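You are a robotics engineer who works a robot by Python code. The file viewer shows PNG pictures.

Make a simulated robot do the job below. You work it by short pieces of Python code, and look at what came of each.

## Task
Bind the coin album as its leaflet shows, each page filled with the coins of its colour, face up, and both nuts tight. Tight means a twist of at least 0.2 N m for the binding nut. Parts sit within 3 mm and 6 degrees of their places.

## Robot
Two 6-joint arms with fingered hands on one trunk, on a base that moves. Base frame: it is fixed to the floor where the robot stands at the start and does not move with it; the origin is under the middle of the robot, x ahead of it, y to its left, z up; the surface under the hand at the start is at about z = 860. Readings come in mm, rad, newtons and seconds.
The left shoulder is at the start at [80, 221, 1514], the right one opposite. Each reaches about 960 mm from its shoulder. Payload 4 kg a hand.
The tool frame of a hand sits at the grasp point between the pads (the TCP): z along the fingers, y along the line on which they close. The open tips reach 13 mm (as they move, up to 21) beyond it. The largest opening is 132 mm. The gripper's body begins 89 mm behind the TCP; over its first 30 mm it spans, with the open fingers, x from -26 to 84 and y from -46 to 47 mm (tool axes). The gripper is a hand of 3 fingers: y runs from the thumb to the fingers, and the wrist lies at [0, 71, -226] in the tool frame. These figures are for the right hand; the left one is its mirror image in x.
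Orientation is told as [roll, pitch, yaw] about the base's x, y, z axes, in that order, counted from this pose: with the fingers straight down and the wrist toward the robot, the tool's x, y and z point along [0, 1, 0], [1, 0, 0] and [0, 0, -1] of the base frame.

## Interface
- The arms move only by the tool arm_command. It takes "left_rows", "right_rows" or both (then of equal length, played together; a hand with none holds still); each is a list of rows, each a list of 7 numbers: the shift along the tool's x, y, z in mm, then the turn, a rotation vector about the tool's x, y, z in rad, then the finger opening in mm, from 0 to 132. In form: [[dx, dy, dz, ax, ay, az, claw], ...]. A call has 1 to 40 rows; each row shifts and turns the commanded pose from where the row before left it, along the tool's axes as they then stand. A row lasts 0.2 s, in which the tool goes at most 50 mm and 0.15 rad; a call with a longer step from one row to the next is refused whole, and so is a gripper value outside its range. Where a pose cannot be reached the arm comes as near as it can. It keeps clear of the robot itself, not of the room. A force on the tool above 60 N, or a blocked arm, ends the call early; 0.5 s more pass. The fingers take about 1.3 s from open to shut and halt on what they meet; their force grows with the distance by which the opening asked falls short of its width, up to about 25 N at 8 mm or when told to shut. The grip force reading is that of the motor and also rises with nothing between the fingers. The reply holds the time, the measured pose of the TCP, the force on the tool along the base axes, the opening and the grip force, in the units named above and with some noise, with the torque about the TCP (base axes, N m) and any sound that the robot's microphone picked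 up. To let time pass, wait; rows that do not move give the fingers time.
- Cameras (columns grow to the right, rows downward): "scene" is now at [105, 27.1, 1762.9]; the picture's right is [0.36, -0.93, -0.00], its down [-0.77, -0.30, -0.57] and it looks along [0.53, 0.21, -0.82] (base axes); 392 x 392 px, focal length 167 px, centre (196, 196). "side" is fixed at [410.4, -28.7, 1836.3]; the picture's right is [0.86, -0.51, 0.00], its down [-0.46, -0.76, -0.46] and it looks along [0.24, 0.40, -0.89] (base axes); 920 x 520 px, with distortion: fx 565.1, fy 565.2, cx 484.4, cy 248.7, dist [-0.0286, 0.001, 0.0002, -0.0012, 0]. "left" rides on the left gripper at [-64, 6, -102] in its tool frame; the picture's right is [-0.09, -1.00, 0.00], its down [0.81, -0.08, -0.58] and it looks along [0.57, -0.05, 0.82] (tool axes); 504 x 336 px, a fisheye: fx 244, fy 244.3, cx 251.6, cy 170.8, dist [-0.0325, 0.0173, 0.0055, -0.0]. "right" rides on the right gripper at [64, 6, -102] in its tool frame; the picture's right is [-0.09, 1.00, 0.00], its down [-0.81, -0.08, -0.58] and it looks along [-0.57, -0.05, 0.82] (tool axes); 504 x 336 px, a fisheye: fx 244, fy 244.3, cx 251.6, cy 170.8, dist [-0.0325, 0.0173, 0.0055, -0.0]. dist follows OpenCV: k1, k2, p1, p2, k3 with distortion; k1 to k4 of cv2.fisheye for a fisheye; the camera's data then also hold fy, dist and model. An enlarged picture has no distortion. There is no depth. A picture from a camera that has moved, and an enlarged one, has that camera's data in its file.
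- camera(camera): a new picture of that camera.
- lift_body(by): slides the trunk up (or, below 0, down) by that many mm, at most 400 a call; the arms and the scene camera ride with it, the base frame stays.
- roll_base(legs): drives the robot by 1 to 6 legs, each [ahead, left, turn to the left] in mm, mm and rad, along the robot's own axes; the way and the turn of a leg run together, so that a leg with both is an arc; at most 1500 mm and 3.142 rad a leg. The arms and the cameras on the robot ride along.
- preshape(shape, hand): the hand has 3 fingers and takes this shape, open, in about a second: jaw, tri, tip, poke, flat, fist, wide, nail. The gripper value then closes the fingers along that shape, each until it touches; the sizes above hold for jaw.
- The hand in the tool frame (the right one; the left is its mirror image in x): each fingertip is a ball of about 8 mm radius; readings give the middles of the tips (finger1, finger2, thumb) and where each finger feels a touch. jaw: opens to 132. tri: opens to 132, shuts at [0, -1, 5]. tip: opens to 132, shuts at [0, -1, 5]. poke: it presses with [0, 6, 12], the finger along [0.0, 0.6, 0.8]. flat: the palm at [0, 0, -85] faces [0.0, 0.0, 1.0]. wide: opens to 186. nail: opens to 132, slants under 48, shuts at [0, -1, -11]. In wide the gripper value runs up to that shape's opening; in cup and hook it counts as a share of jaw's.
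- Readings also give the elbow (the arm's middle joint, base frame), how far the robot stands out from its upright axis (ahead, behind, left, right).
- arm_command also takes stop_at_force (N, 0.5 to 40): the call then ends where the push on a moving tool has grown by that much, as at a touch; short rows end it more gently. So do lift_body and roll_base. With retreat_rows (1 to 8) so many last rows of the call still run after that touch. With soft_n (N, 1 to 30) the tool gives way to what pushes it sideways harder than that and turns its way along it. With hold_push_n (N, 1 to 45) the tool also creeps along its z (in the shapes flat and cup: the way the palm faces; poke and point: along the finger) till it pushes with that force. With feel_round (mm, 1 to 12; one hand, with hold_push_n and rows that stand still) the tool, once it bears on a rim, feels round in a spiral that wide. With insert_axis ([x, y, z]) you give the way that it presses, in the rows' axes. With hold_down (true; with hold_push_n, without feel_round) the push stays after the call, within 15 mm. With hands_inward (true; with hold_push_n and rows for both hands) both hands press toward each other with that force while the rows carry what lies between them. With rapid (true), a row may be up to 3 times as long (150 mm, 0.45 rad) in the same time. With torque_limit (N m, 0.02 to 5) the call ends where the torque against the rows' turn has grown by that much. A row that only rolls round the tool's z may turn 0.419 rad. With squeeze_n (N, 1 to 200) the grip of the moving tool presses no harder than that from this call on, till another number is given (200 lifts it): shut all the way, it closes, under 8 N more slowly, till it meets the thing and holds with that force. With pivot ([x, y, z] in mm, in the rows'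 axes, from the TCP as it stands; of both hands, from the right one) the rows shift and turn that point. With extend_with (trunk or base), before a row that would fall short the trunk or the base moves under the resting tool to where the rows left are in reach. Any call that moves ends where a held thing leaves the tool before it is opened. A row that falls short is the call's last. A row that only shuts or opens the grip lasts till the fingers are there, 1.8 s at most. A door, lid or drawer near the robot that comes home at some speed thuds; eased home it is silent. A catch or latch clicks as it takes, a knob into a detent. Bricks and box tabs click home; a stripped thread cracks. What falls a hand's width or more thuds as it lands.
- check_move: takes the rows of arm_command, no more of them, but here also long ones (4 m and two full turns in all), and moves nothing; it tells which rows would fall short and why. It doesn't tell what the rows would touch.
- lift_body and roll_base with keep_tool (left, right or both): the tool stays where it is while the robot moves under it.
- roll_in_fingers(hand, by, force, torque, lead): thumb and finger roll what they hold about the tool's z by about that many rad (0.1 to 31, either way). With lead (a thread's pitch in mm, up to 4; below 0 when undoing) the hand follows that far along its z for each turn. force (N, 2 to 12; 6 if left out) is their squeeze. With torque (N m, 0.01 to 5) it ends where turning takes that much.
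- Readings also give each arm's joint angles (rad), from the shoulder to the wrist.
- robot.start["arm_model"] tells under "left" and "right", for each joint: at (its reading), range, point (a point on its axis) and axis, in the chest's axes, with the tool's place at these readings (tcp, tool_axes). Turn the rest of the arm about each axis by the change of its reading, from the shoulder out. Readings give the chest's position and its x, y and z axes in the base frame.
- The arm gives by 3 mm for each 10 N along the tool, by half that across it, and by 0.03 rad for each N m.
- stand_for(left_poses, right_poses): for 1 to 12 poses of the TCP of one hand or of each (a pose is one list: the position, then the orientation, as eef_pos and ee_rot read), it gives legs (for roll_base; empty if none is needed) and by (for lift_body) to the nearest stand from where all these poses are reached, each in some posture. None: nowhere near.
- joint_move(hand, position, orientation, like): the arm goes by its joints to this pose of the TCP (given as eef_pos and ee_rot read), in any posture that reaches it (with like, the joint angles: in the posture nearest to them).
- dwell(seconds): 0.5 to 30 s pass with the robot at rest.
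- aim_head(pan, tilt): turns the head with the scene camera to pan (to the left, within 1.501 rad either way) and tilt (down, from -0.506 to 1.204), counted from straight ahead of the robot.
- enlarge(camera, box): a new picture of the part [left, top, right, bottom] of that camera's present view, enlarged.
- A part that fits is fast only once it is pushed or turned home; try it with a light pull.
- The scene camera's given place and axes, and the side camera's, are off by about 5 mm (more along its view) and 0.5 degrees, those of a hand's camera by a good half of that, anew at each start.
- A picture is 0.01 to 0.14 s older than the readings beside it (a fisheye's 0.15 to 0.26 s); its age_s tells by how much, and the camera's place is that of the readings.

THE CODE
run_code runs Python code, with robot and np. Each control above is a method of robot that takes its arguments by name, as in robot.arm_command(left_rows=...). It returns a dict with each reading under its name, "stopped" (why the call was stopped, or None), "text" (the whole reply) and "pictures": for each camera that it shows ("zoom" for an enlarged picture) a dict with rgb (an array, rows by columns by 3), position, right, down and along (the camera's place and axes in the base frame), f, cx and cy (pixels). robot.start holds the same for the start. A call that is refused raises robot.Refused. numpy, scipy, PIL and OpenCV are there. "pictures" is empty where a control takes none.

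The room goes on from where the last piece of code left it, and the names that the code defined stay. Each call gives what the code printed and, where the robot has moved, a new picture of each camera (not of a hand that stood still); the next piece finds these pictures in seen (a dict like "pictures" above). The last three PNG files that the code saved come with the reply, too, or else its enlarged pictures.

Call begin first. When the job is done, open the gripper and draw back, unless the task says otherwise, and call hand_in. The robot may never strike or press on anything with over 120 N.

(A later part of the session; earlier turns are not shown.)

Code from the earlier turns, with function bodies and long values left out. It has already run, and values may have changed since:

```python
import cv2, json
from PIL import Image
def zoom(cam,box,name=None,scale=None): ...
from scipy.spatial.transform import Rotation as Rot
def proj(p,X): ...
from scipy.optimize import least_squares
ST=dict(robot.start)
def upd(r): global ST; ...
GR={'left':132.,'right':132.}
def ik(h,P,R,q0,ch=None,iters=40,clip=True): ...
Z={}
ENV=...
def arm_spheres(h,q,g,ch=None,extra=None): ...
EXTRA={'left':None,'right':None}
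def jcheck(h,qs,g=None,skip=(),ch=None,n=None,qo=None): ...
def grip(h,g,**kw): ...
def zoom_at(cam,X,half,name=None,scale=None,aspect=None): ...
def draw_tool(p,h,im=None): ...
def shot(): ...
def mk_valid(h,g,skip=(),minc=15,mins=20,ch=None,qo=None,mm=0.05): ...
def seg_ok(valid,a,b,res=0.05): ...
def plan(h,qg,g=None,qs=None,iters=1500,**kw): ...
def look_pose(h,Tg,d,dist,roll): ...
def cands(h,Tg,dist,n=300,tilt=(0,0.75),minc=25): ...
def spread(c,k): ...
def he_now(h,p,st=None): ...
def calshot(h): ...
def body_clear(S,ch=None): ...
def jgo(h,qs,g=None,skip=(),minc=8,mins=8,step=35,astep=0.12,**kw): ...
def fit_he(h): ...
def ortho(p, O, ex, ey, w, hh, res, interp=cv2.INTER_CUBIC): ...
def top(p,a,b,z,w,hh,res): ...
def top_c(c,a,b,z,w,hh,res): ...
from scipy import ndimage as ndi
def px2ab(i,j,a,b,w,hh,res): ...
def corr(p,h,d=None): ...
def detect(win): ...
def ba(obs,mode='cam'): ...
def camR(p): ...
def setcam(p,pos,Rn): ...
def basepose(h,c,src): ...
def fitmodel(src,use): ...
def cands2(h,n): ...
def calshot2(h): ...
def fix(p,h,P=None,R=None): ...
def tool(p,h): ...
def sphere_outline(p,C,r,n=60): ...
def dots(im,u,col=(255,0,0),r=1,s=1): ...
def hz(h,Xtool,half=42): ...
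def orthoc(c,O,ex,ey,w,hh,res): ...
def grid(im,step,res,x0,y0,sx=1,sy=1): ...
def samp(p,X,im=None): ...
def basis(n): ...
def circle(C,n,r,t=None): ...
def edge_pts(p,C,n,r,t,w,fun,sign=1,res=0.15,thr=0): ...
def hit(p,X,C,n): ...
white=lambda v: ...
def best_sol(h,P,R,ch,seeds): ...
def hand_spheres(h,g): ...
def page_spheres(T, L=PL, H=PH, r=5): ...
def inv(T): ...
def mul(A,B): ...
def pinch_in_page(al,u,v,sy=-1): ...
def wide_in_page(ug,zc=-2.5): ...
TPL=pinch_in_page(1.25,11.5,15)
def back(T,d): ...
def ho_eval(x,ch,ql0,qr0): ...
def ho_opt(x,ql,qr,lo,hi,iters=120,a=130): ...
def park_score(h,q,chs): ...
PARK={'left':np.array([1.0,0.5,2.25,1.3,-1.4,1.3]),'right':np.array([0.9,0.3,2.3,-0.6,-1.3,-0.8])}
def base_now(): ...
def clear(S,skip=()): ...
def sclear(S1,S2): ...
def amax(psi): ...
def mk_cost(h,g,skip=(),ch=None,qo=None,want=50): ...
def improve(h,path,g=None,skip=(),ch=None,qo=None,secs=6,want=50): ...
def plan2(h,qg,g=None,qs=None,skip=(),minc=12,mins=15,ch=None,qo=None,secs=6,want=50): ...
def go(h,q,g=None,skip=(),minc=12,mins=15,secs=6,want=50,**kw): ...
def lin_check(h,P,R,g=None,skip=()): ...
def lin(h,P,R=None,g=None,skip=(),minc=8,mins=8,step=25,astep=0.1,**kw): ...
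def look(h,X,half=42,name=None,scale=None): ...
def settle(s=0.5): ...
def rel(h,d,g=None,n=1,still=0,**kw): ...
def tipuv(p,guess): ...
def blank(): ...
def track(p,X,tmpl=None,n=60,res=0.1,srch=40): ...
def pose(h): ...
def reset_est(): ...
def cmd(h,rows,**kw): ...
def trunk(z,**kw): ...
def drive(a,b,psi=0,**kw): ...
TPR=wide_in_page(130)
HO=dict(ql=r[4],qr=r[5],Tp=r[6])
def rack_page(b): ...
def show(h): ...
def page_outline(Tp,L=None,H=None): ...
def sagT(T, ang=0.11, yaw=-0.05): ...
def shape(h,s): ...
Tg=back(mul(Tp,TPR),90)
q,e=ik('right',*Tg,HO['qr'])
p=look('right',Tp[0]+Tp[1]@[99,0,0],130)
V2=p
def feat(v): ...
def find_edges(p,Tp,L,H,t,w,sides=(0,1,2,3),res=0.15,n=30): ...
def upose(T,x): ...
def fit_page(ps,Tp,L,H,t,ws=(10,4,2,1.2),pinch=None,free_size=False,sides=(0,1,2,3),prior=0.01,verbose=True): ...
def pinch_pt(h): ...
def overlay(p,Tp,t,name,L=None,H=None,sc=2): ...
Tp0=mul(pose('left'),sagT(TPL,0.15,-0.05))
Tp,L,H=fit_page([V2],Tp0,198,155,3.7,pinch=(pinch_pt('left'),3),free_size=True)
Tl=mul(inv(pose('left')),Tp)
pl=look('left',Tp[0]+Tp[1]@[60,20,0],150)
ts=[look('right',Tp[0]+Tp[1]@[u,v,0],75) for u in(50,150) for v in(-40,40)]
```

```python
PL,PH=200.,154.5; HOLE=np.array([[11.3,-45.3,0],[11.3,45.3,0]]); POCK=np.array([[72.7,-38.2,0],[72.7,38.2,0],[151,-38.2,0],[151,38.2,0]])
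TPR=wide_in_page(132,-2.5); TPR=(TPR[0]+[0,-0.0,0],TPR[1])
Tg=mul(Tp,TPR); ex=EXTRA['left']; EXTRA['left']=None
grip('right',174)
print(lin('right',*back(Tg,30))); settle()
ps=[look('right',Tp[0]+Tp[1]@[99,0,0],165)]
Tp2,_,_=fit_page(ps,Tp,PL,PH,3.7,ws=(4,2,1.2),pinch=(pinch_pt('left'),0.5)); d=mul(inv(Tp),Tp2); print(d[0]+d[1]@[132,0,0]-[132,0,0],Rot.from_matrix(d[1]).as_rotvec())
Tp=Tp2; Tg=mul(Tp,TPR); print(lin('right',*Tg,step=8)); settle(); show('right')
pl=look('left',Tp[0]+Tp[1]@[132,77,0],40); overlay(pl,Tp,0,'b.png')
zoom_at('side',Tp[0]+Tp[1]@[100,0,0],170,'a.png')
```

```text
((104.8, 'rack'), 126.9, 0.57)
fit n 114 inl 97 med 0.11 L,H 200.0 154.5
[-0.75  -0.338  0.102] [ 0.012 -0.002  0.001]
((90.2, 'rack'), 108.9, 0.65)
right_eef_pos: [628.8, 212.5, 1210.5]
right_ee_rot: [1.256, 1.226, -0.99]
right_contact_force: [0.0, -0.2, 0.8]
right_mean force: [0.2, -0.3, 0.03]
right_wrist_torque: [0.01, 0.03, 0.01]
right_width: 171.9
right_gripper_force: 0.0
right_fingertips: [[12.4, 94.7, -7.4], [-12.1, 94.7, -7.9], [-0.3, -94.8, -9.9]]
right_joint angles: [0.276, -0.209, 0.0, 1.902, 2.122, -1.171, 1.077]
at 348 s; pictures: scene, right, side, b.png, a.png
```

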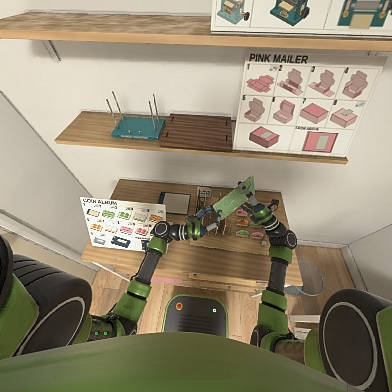

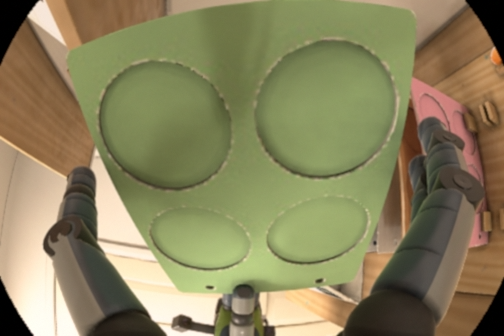

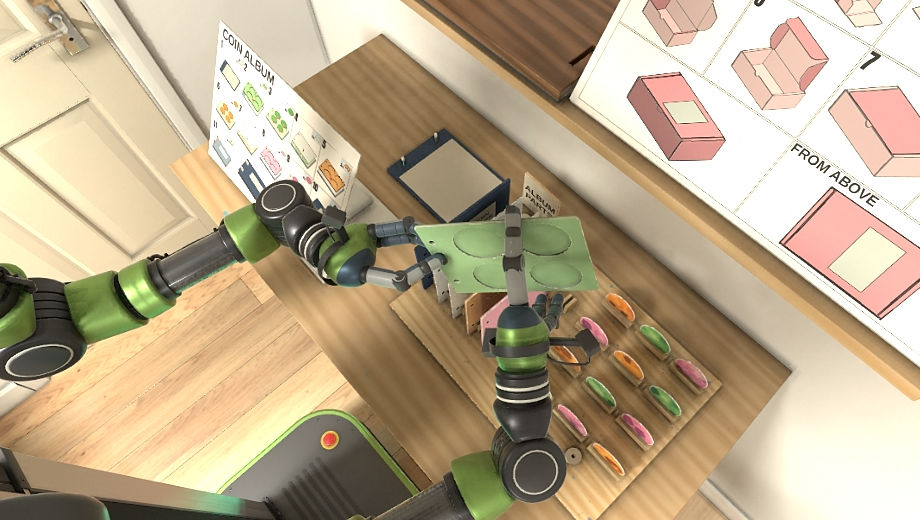

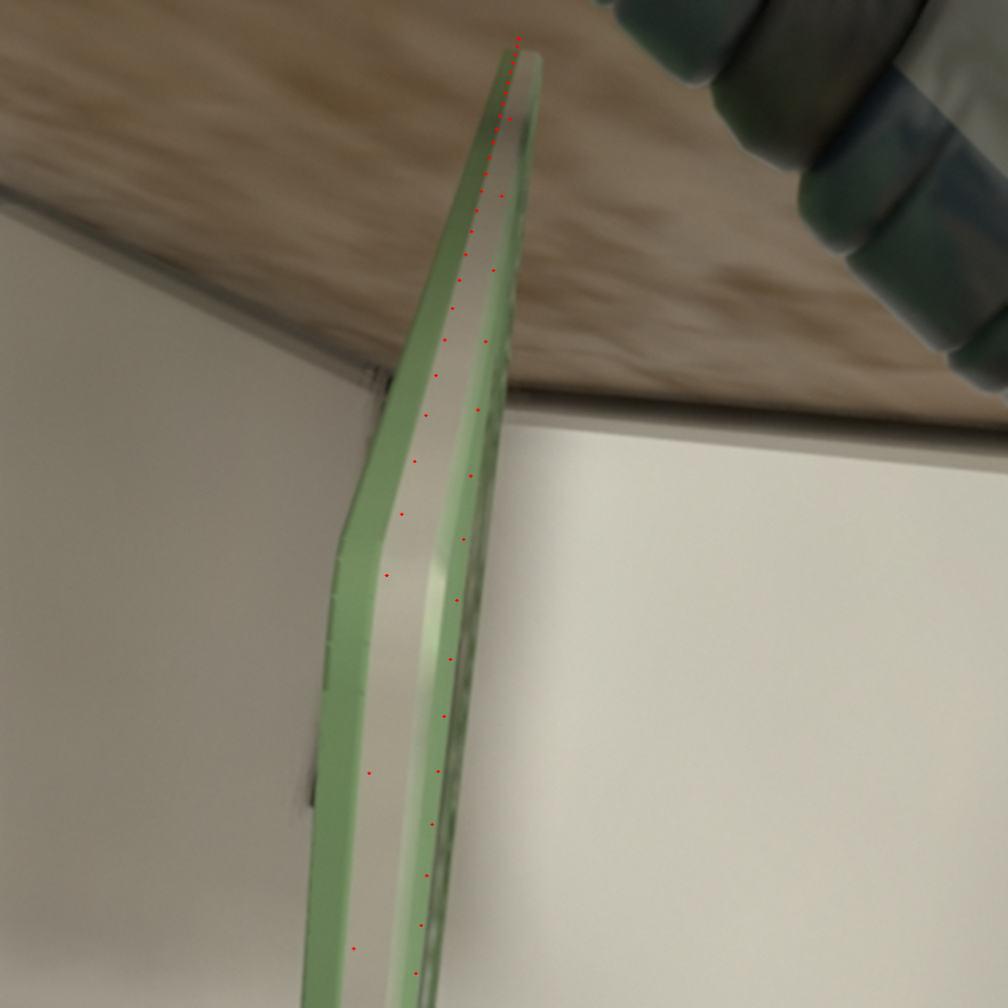

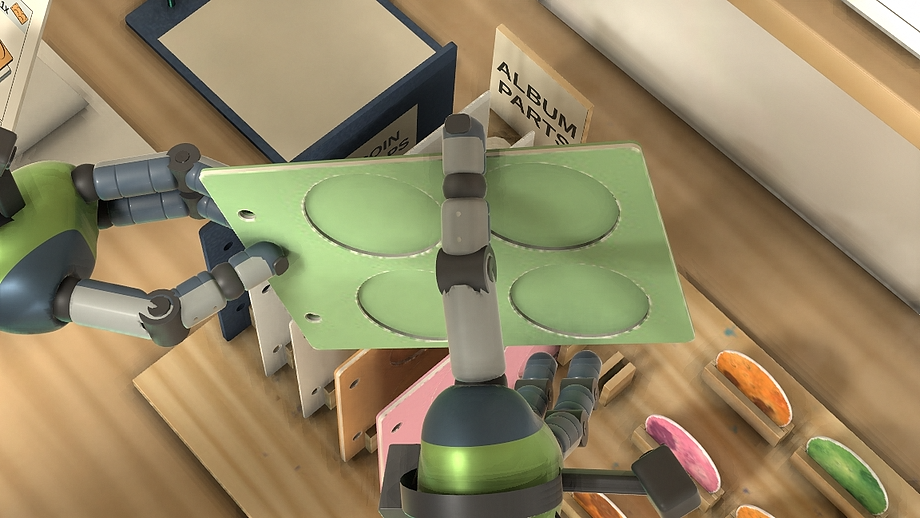

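```python
def in_tool(h,Tp): return mul(inv(pose(h)),Tp)
def page_in_right(Tp,t,L=None,H=None,ws=(4,2,1.2),sides=(0,1,2,3)):
    L=L or PL;H=H or PH
    ps=[look('right',Tp[0]+Tp[1]@[150,v,0],100) for v in(-35,35)]+[look('right',Tp[0]+Tp[1]@[40,0,0],110)]
    T,_,_=fit_page(ps,Tp,L,H,t,ws=ws,sides=sides); Tt=in_tool('right',T); n=Tt[1][:,2]
    u0=(-Tt[0])@Tt[1]; print('TCP in page',u0.round(2),'rot',Rot.from_matrix(Tt[1]@TPR[1]).as_rotvec().round(3)); return T
Tp=page_in_right(Tp,3.7)
for g in (162,157,153,150):
    cmd('right',[[0,0,0,0,0,0,g]]*3); print(g,ST['right_width'],ST['right_gripper_force'],ST['right_fingertips'],ST.get('right_touch') if 'right_touch' in ST['text'] else None,ST['right_contact_force'],ST['left_contact_force'])
Tp=page_in_right(Tp,3.7); blank()
```

```text
fit n 109 inl 90 med 0.1 L,H 200.0 154.5
TCP in page [130.65  -0.08  -3.55] rot [ 0.     0.001 -0.001]
162 164.1 0.1 [[11.7, 89.1, -5.5], [-12.3, 88.7, -5.0], [-0.1, -90.4, -5.7]] None [-0.6, -0.2, 0.7] [0.7, 1.0, -0.3]
157 154.4 2.5 [[12.0, 86.2, -1.9], [-12.5, 85.9, -2.0], [0.1, -85.6, -2.2]] [[11.6, 77.9, -3.1], [-11.6, 78.6, -3.3], [-0.1, -76.4, -2.0]] [-0.5, -0.3, 0.4] [-1.0, 0.1, 0.1]
153 149.6 0.5 [[11.5, 85.7, -1.4], [-11.8, 85.1, -1.8], [-0.8, -83.7, -0.8]] [[11.9, 78.0, -1.3], [-11.9, 78.0, -1.7], [-0.1, -75.2, -0.6]] [-0.3, 0.3, 0.9] [0.1, 0.2, -1.1]
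150 150.1 4.7 [[11.9, 83.8, -0.9], [-12.4, 84.2, -1.0], [-0.2, -83.5, -0.1]] [[11.7, 78.0, 0.7], [-12.1, 78.2, 0.1], [0.0, -75.9, 1.1]] [-0.3, -1.3, -0.4] [0.2, 0.7, -1.2]
fit n 98 inl 62 med 0.19 L,H 200.0 154.5
TCP in page [131.2   -2.19  -1.38] rot [-0.016 -0.018 -0.01 ]
at 353 s; pictures: scene, right, side, z.png
```

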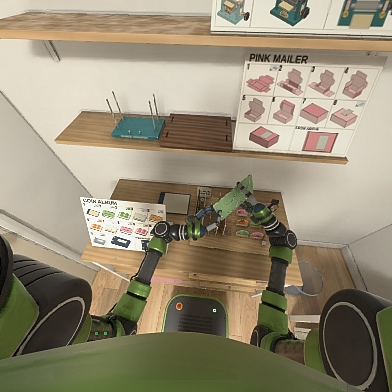

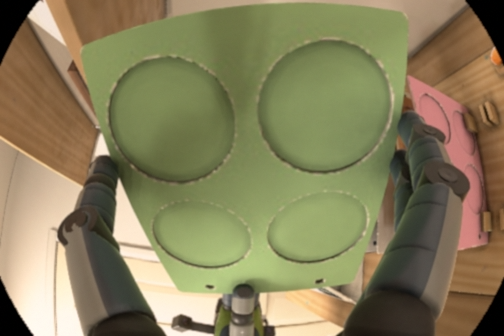

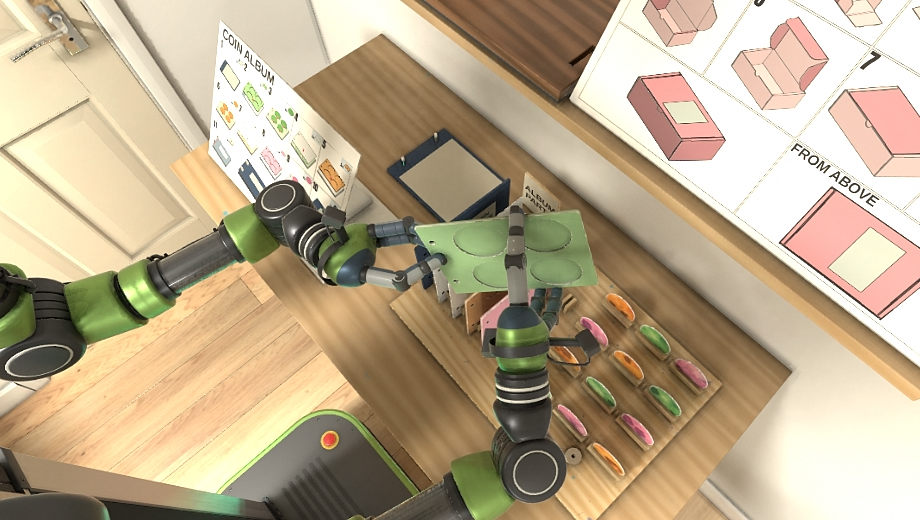

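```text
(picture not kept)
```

```python
def gs(h): print('w',ST[h+'_width'],'g',ST[h+'_gripper_force'],'tips',ST[h+'_fingertips'],'touch',ST.get(h+'_touch') if h+'_touch' in ST['text'] else None,'F',ST[h+'_contact_force'])
for g in (146,140):
    cmd('right',[[0,0,0,0,0,0,g]]*4); gs('right')
Tp=page_in_right(Tp,3.7,ws=(5,3,2,1.2))
p=look('right',Tp[0]+Tp[1]@[99,0,0],165); overlay(p,Tp,3.7,'a.png')
ims=[look('right',Tp[0]+Tp[1]@[132,v,0],42)['rgb'] for v in(77,-77)]; Image.fromarray(np.hstack(ims)).save('b.png')
```

```text
STOPPED stopped in row 4 (right hand): the held thing left the tool; the commanded pose is now the measured one
w 146.0 g 0.1 tips [[12.0, 79.7, 1.8], [-11.8, 81.4, 2.1], [-0.5, -85.1, -2.2]] touch None F [0.5, -0.1, 0.0]
w 137.8 g 0.8 tips [[12.5, 76.1, 4.6], [-12.5, 75.8, 4.1], [0.4, -76.8, 3.3]] touch None F [-1.1, -0.5, 0.1]
fit n 82 inl 56 med 0.08 L,H 200.0 154.5
TCP in page [134.07   1.49  -1.11] rot [ 0.008 -0.016  0.008]
at 356 s; pictures: scene, right, side, a.png, b.png
```

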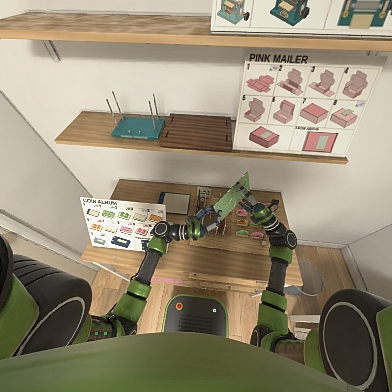

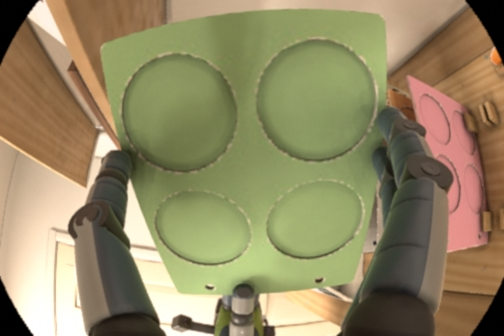

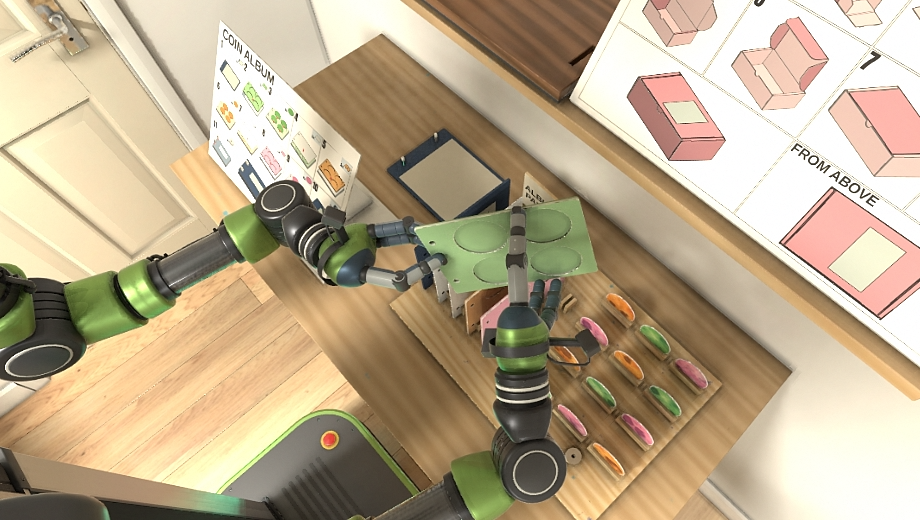

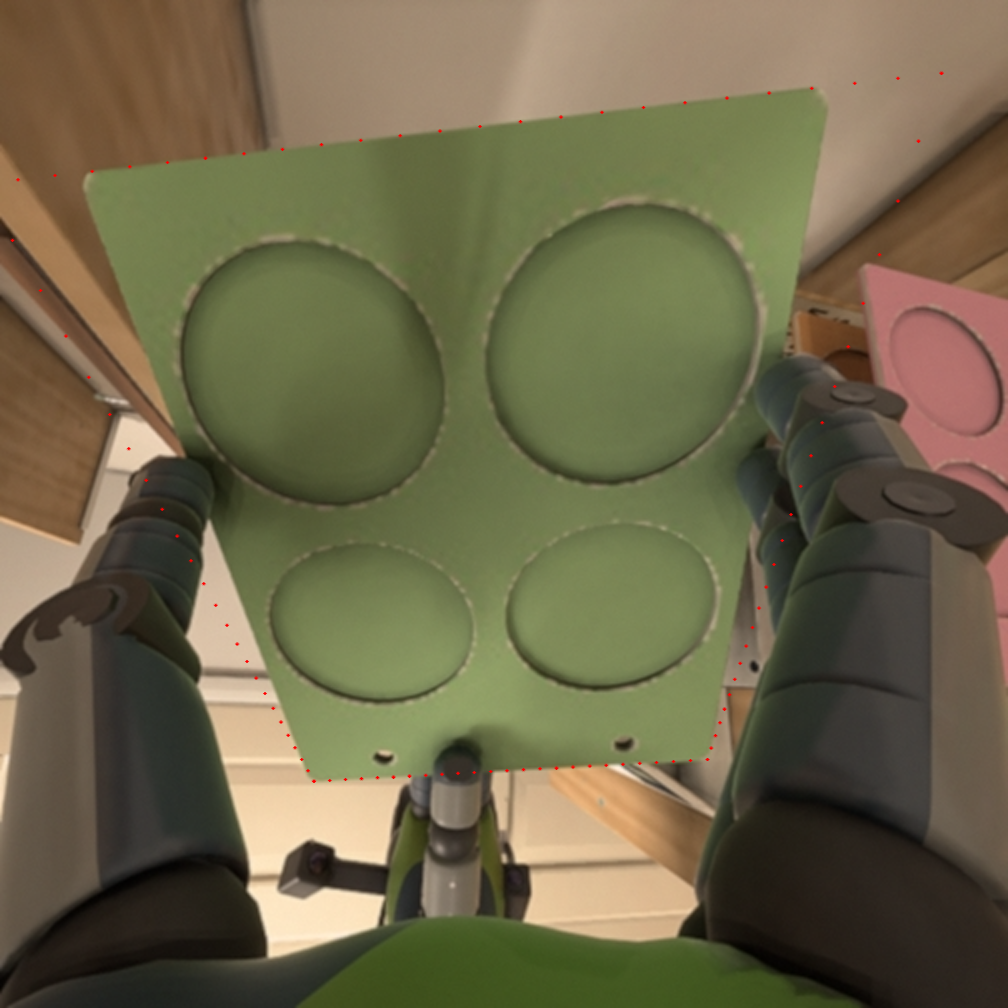

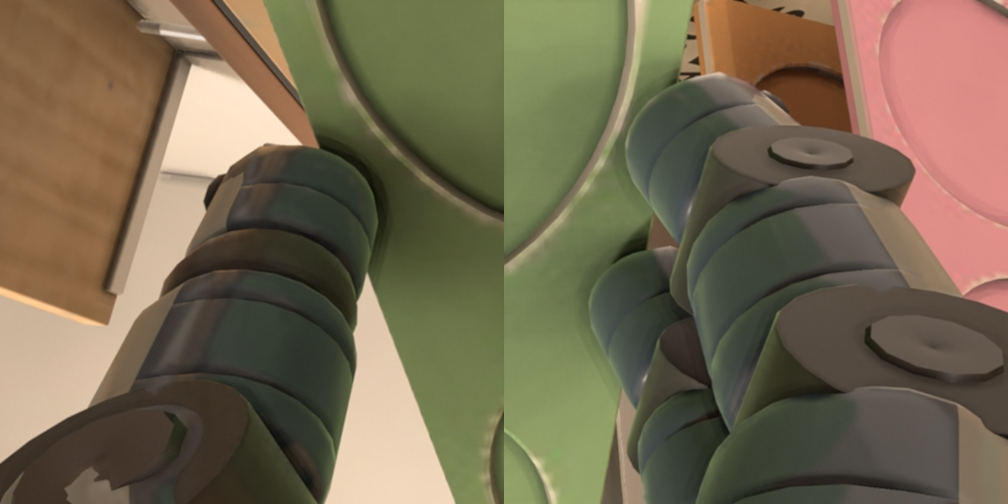

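```python
grip('right',186); lin('right',*back(pose('right'),45)); settle(); gs('left')
def auto_page(ps,t,L,H,Tnom=None):
    best=None
    for ang in(0.05,0.12,0.19):
        for yaw in(-0.12,-0.04,0.04,0.12):
            T0=mul(pose('left'),sagT(Tnom or TPL,ang,yaw)); T,_,_=fit_page(ps,T0,L,H,t,ws=(9,4,1.5),pinch=(pinch_pt('left'),1),verbose=False)
            n=0
            for p in ps:
                for sd,X in find_edges(p,T,L,H,t,1.5):
                    Y=(X-T[0])@T[1]; n+=abs([-Y[1]-H/2,Y[0]-L,Y[1]-H/2,-Y[0]][sd])<0.35
            if best is None or n>best[0]: best=(n,T)
    T=best[1]; Tl=mul(inv(pose('left')),T); print('inliers',best[0],'pinch in page',((pinch_pt('left')-T[0])@T[1]).round(1),'turn',Rot.from_matrix(inv(Tnom or TPL)[1].T@Tl[1]).as_rotvec().round(3)); return T
p=look('right',Tp[0]+Tp[1]@[99,0,0],150); Tp=auto_page([p],3.7,PL,PH); overlay(p,Tp,3.7,'a.png')
```

```text
w 0.2 g 24.7 tips [[-12.2, 6.8, 3.2], [11.9, 7.6, 3.8], [0.0, -7.3, 4.1]] touch [[-11.8, 1.9, 4.9], [10.3, 1.0, 5.4], [-0.1, -2.1, 4.2]] F [0.6, 1.0, -0.7]
inliers 100 pinch in page [12.4 16.7  1. ] turn [-0.002  0.039 -0.155]
at 358 s; pictures: scene, right, side, a.png
```

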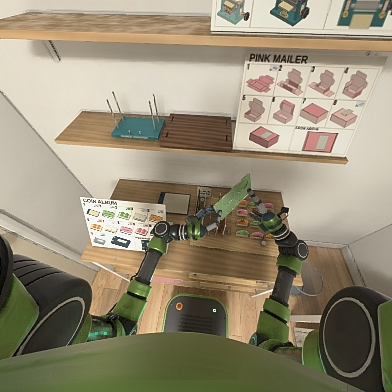

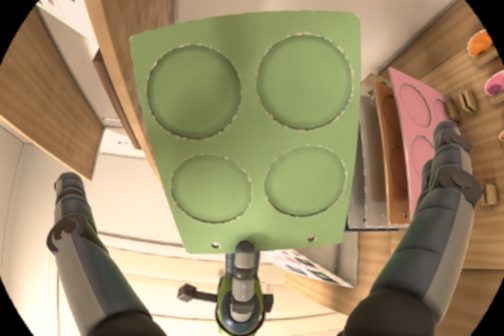

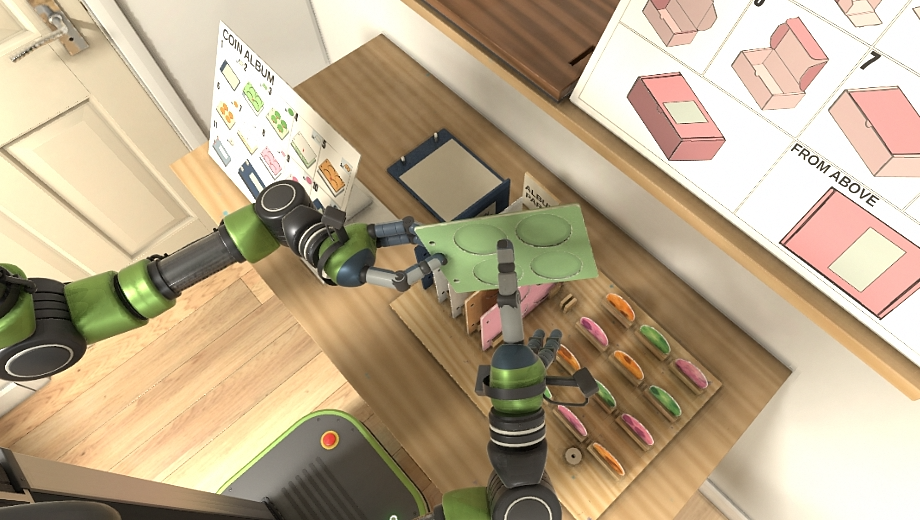

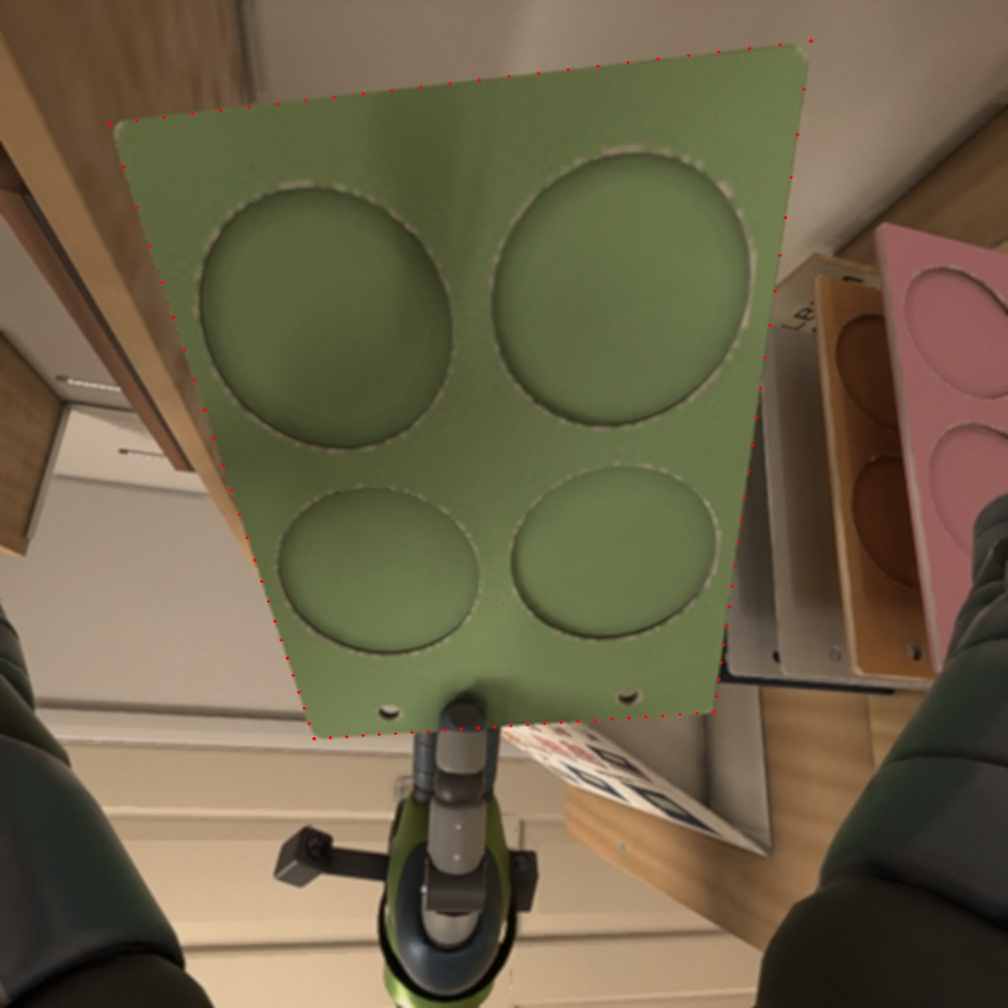

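```python
TPR=wide_in_page(132,-11.5); Tg=mul(Tp,TPR)
print(lin('right',*back(Tg,25),g=178)); print(lin('right',*Tg,step=8)); settle(); Tp=page_in_right(Tp,3.7)
for g in (166,161,157,153):
    cmd('right',[[0,0,0,0,0,0,g]]*4); print(g); gs('right')
for i in range(2): settle(1.5); gs('right')
Tp=page_in_right(Tp,3.7,ws=(6,3,2,1.2)); p=look('right',Tp[0]+Tp[1]@[99,0,0],165); overlay(p,Tp,3.7,'a.png',sc=1)
```

```text
((90.7, 'rack'), 121.3, 0.64)
((79.1, 'rack'), 102.8, 0.73)
fit n 87 inl 79 med 0.03 L,H 200.0 154.5
TCP in page [132.26  -1.29 -13.63] rot [0.005 0.006 0.007]
166
w 166.6 g 0.0 tips [[11.8, 90.6, -6.2], [-11.8, 91.2, -5.9], [0.1, -92.3, -6.8]] touch None F [0.3, 0.4, -0.5]
161
w 163.7 g 8.0 tips [[12.5, 85.5, -3.8], [-11.8, 86.0, -2.9], [-0.6, -86.6, -4.0]] touch [[11.1, 78.1, -12.2], [-10.7, 77.1, -12.7], [-0.5, -75.6, -13.3]] F [-0.1, -0.8, -0.2]
157
w 161.8 g 14.2 tips [[11.9, 85.0, -1.5], [-11.6, 85.0, -1.6], [0.7, -85.5, -3.2]] touch [[12.1, 78.3, -10.9], [-10.6, 77.0, -11.0], [-0.2, -75.8, -10.3]] F [-0.6, -0.6, 0.4]
153
w 160.7 g 24.2 tips [[11.9, 85.0, -1.5], [-11.6, 85.0, -1.6], [0.4, -86.0, -2.4]] touch [[11.7, 78.8, -10.0], [-11.4, 78.9, -11.6], [0.0, -76.1, -9.3]] F [0.7, -0.3, 0.2]
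w 160.8 g 24.2 tips [[11.9, 85.0, -1.5], [-12.2, 84.1, -2.2], [0.4, -86.0, -2.4]] touch [[11.9, 78.3, -10.2], [-11.1, 76.3, -11.9], [0.9, -76.0, -8.8]] F [-0.5, -0.3, -0.1]
w 160.8 g 24.6 tips [[11.9, 85.0, -1.5], [-12.2, 84.1, -2.2], [0.4, -86.0, -2.4]] touch [[12.5, 78.4, -10.4], [-11.0, 76.8, -11.1], [0.7, -75.6, -8.9]] F [-0.1, -0.5, 0.4]
fit n 92 inl 79 med 0.06 L,H 200.0 154.5
TCP in page [132.89   0.4   -7.85] rot [-0.01  -0.039  0.017]
at 369 s; pictures: scene, right, side, a.png
```

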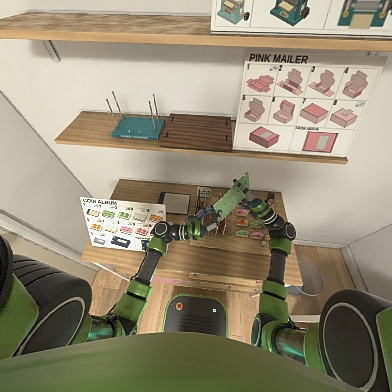

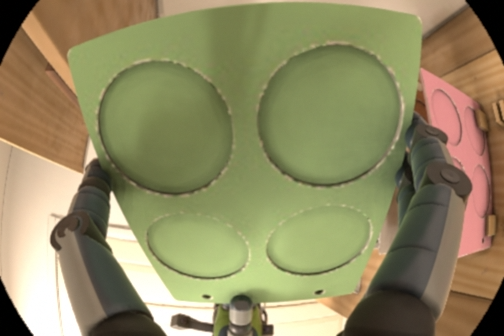

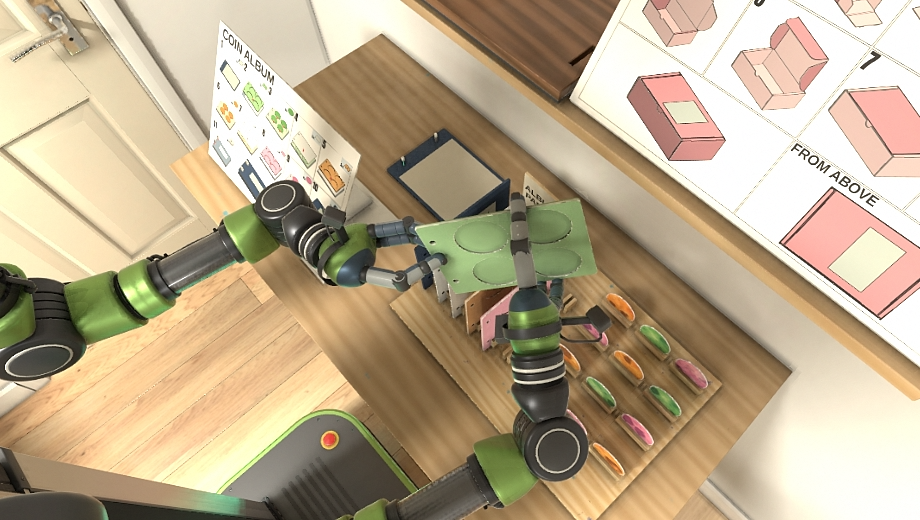

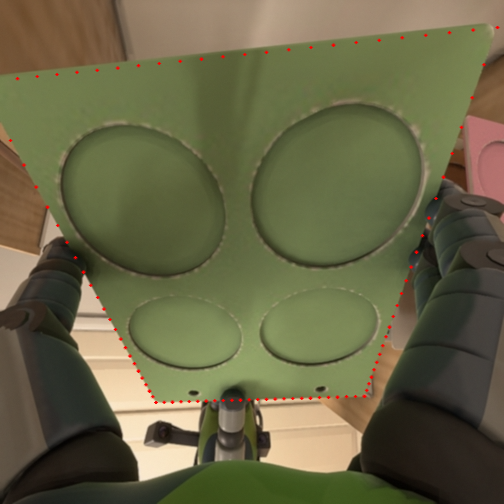

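```python
for i in range(2):
    settle(3); Tp=page_in_right(Tp,3.7,ws=(3,2,1.2))
cmd('left',[[0,0,0,0,0,0,7]]*3); gs('left'); gs('right')
for i in range(2):
    settle(2); Tp=page_in_right(Tp,3.7,ws=(4,2,1.2))
gs('left'); gs('right'); blank()
```

```text
fit n 93 inl 78 med 0.04 L,H 200.0 154.5
TCP in page [132.76   0.13  -7.86] rot [-0.009 -0.039  0.017]
fit n 96 inl 76 med 0.07 L,H 200.0 154.5
TCP in page [132.6    0.12  -7.82] rot [-0.009 -0.04   0.016]
w 7.5 g 0.1 tips [[-11.9, 11.4, 4.3], [12.0, 10.0, 5.5], [-0.3, -11.0, 3.7]] touch None F [-0.5, -0.2, 0.9]
w 161.9 g 24.8 tips [[11.9, 83.9, -2.1], [-12.2, 84.1, -2.2], [0.4, -86.0, -2.4]] touch [[12.5, 77.5, -10.2], [-11.0, 77.4, -11.4], [0.1, -76.5, -7.0]] F [0.8, -0.4, 0.6]
fit n 28 inl 17 med 0.21 L,H 200.0 154.5
TCP in page [129.75  -1.    -7.74] rot [-0.035 -0.044  0.016]
fit n 28 inl 17 med 0.17 L,H 200.0 154.5
TCP in page [127.31  -0.01  -7.21] rot [-0.026 -0.045  0.035]
w 8.2 g 0.0 tips [[-11.9, 11.9, 5.3], [12.2, 11.1, 5.2], [-0.5, -12.3, 4.3]] touch None F [-0.5, 0.3, 0.0]
w 152.7 g 0.1 tips [[12.6, 83.7, 0.2], [-11.5, 84.6, -0.6], [0.2, -84.5, -2.2]] touch None F [0.6, -0.1, -0.7]
at 380 s; pictures: scene, right, left, side, z.png
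```

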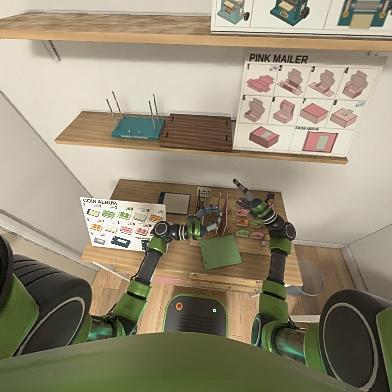

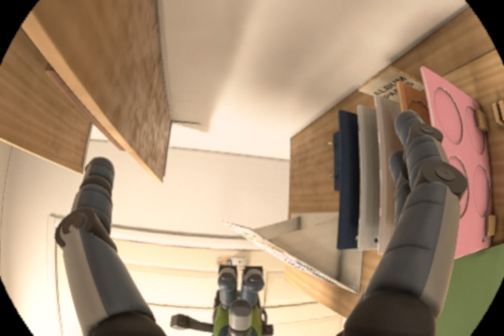

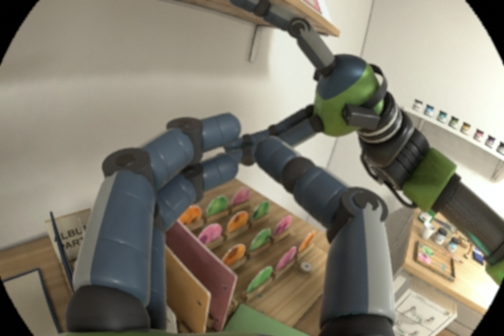

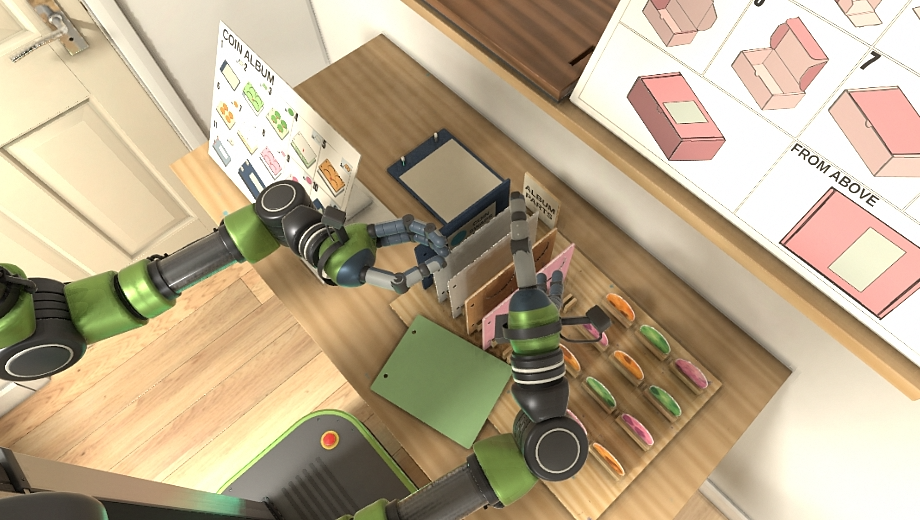

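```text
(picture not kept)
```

```python
EXTRA['left']=None
print(ST['text'][-300:])
lin('right',*back(pose('right'),60)); shape('right','jaw'); grip('right',40)
go('right',PARK['right']); 
lin('left',*back(pose('left'),50))
Z['s3']=zoom('side',[350,200,730,520],'a.png',1.3)
Z['h3']=zoom('scene',[180,185,285,290],'b.png',2.5)
```

```text
unk travel left (down, up): [-792.0, 48.0]
robot x, y, heading: [66.4, 233.7, 0.224]
stands out: [589.0, 290.0, 305.0, 372.0]
chest position: [68.0, 231.2, 1538.5]
chest axes: [[0.9745, 0.2243, -0.0013], [-0.2243, 0.9745, 0.0002], [0.0013, 0.0001, 1.0]]
head pan, tilt: [0.099, 0.951]
stops so far: 1
STOPPED stopped in row 2 (right hand): the held thing left the tool; the commanded pose is now the measured one
Traceback (most recent call last):
  File "code61", line 4, in <module>
    lin('right',*back(pose('right'),60)); shape('right','jaw'); grip('right',40)
    ~~~^^^^^^^^^^^^^^^^^^^^^^^^^^^^^^^^^
  File "code41", line 14, in lin
    if r['stopped'] and 'stop_at_force' not in kw: raise Exception(r['stopped'])
                                                   ^^^^^^^^^^^^^^^^^^^^^^^^^^^^^
Exception: stopped in row 2 (right hand): the held thing left the tool; the commanded pose is now the measured one
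at 381 s; pictures: scene, side
```

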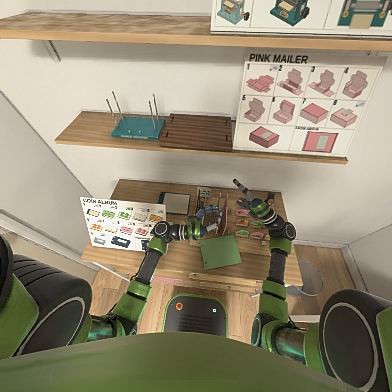

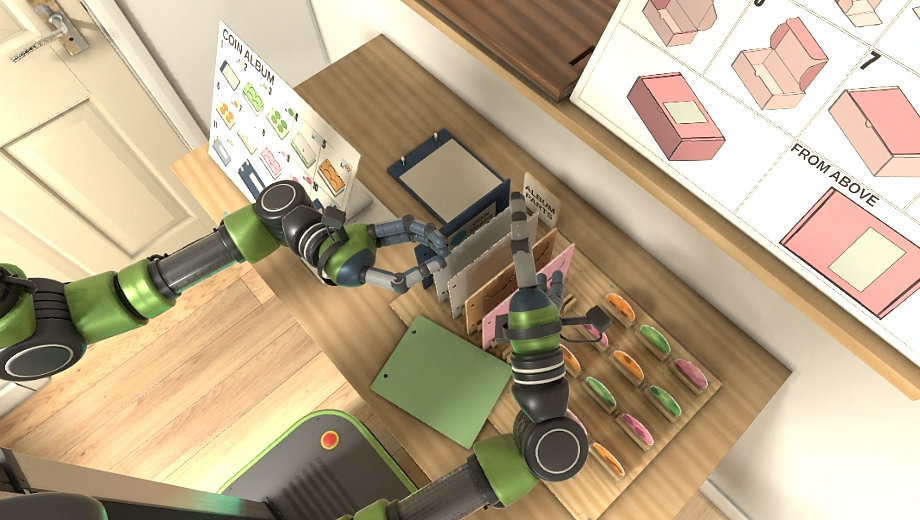

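```python
lin('right',*back(pose('right'),50),g=170); shape('right','jaw'); grip('right',40)
go('right',PARK['right']); 
lin('left',*back(pose('left'),50))
Z['s3']=zoom('side',[350,200,730,520],'a.png',1.3)
Z['h3']=zoom('scene',[180,185,285,290],'b.png',2.5)
```

```text
at 395 s; pictures: scene, right, left, side, a.png, b.png
```

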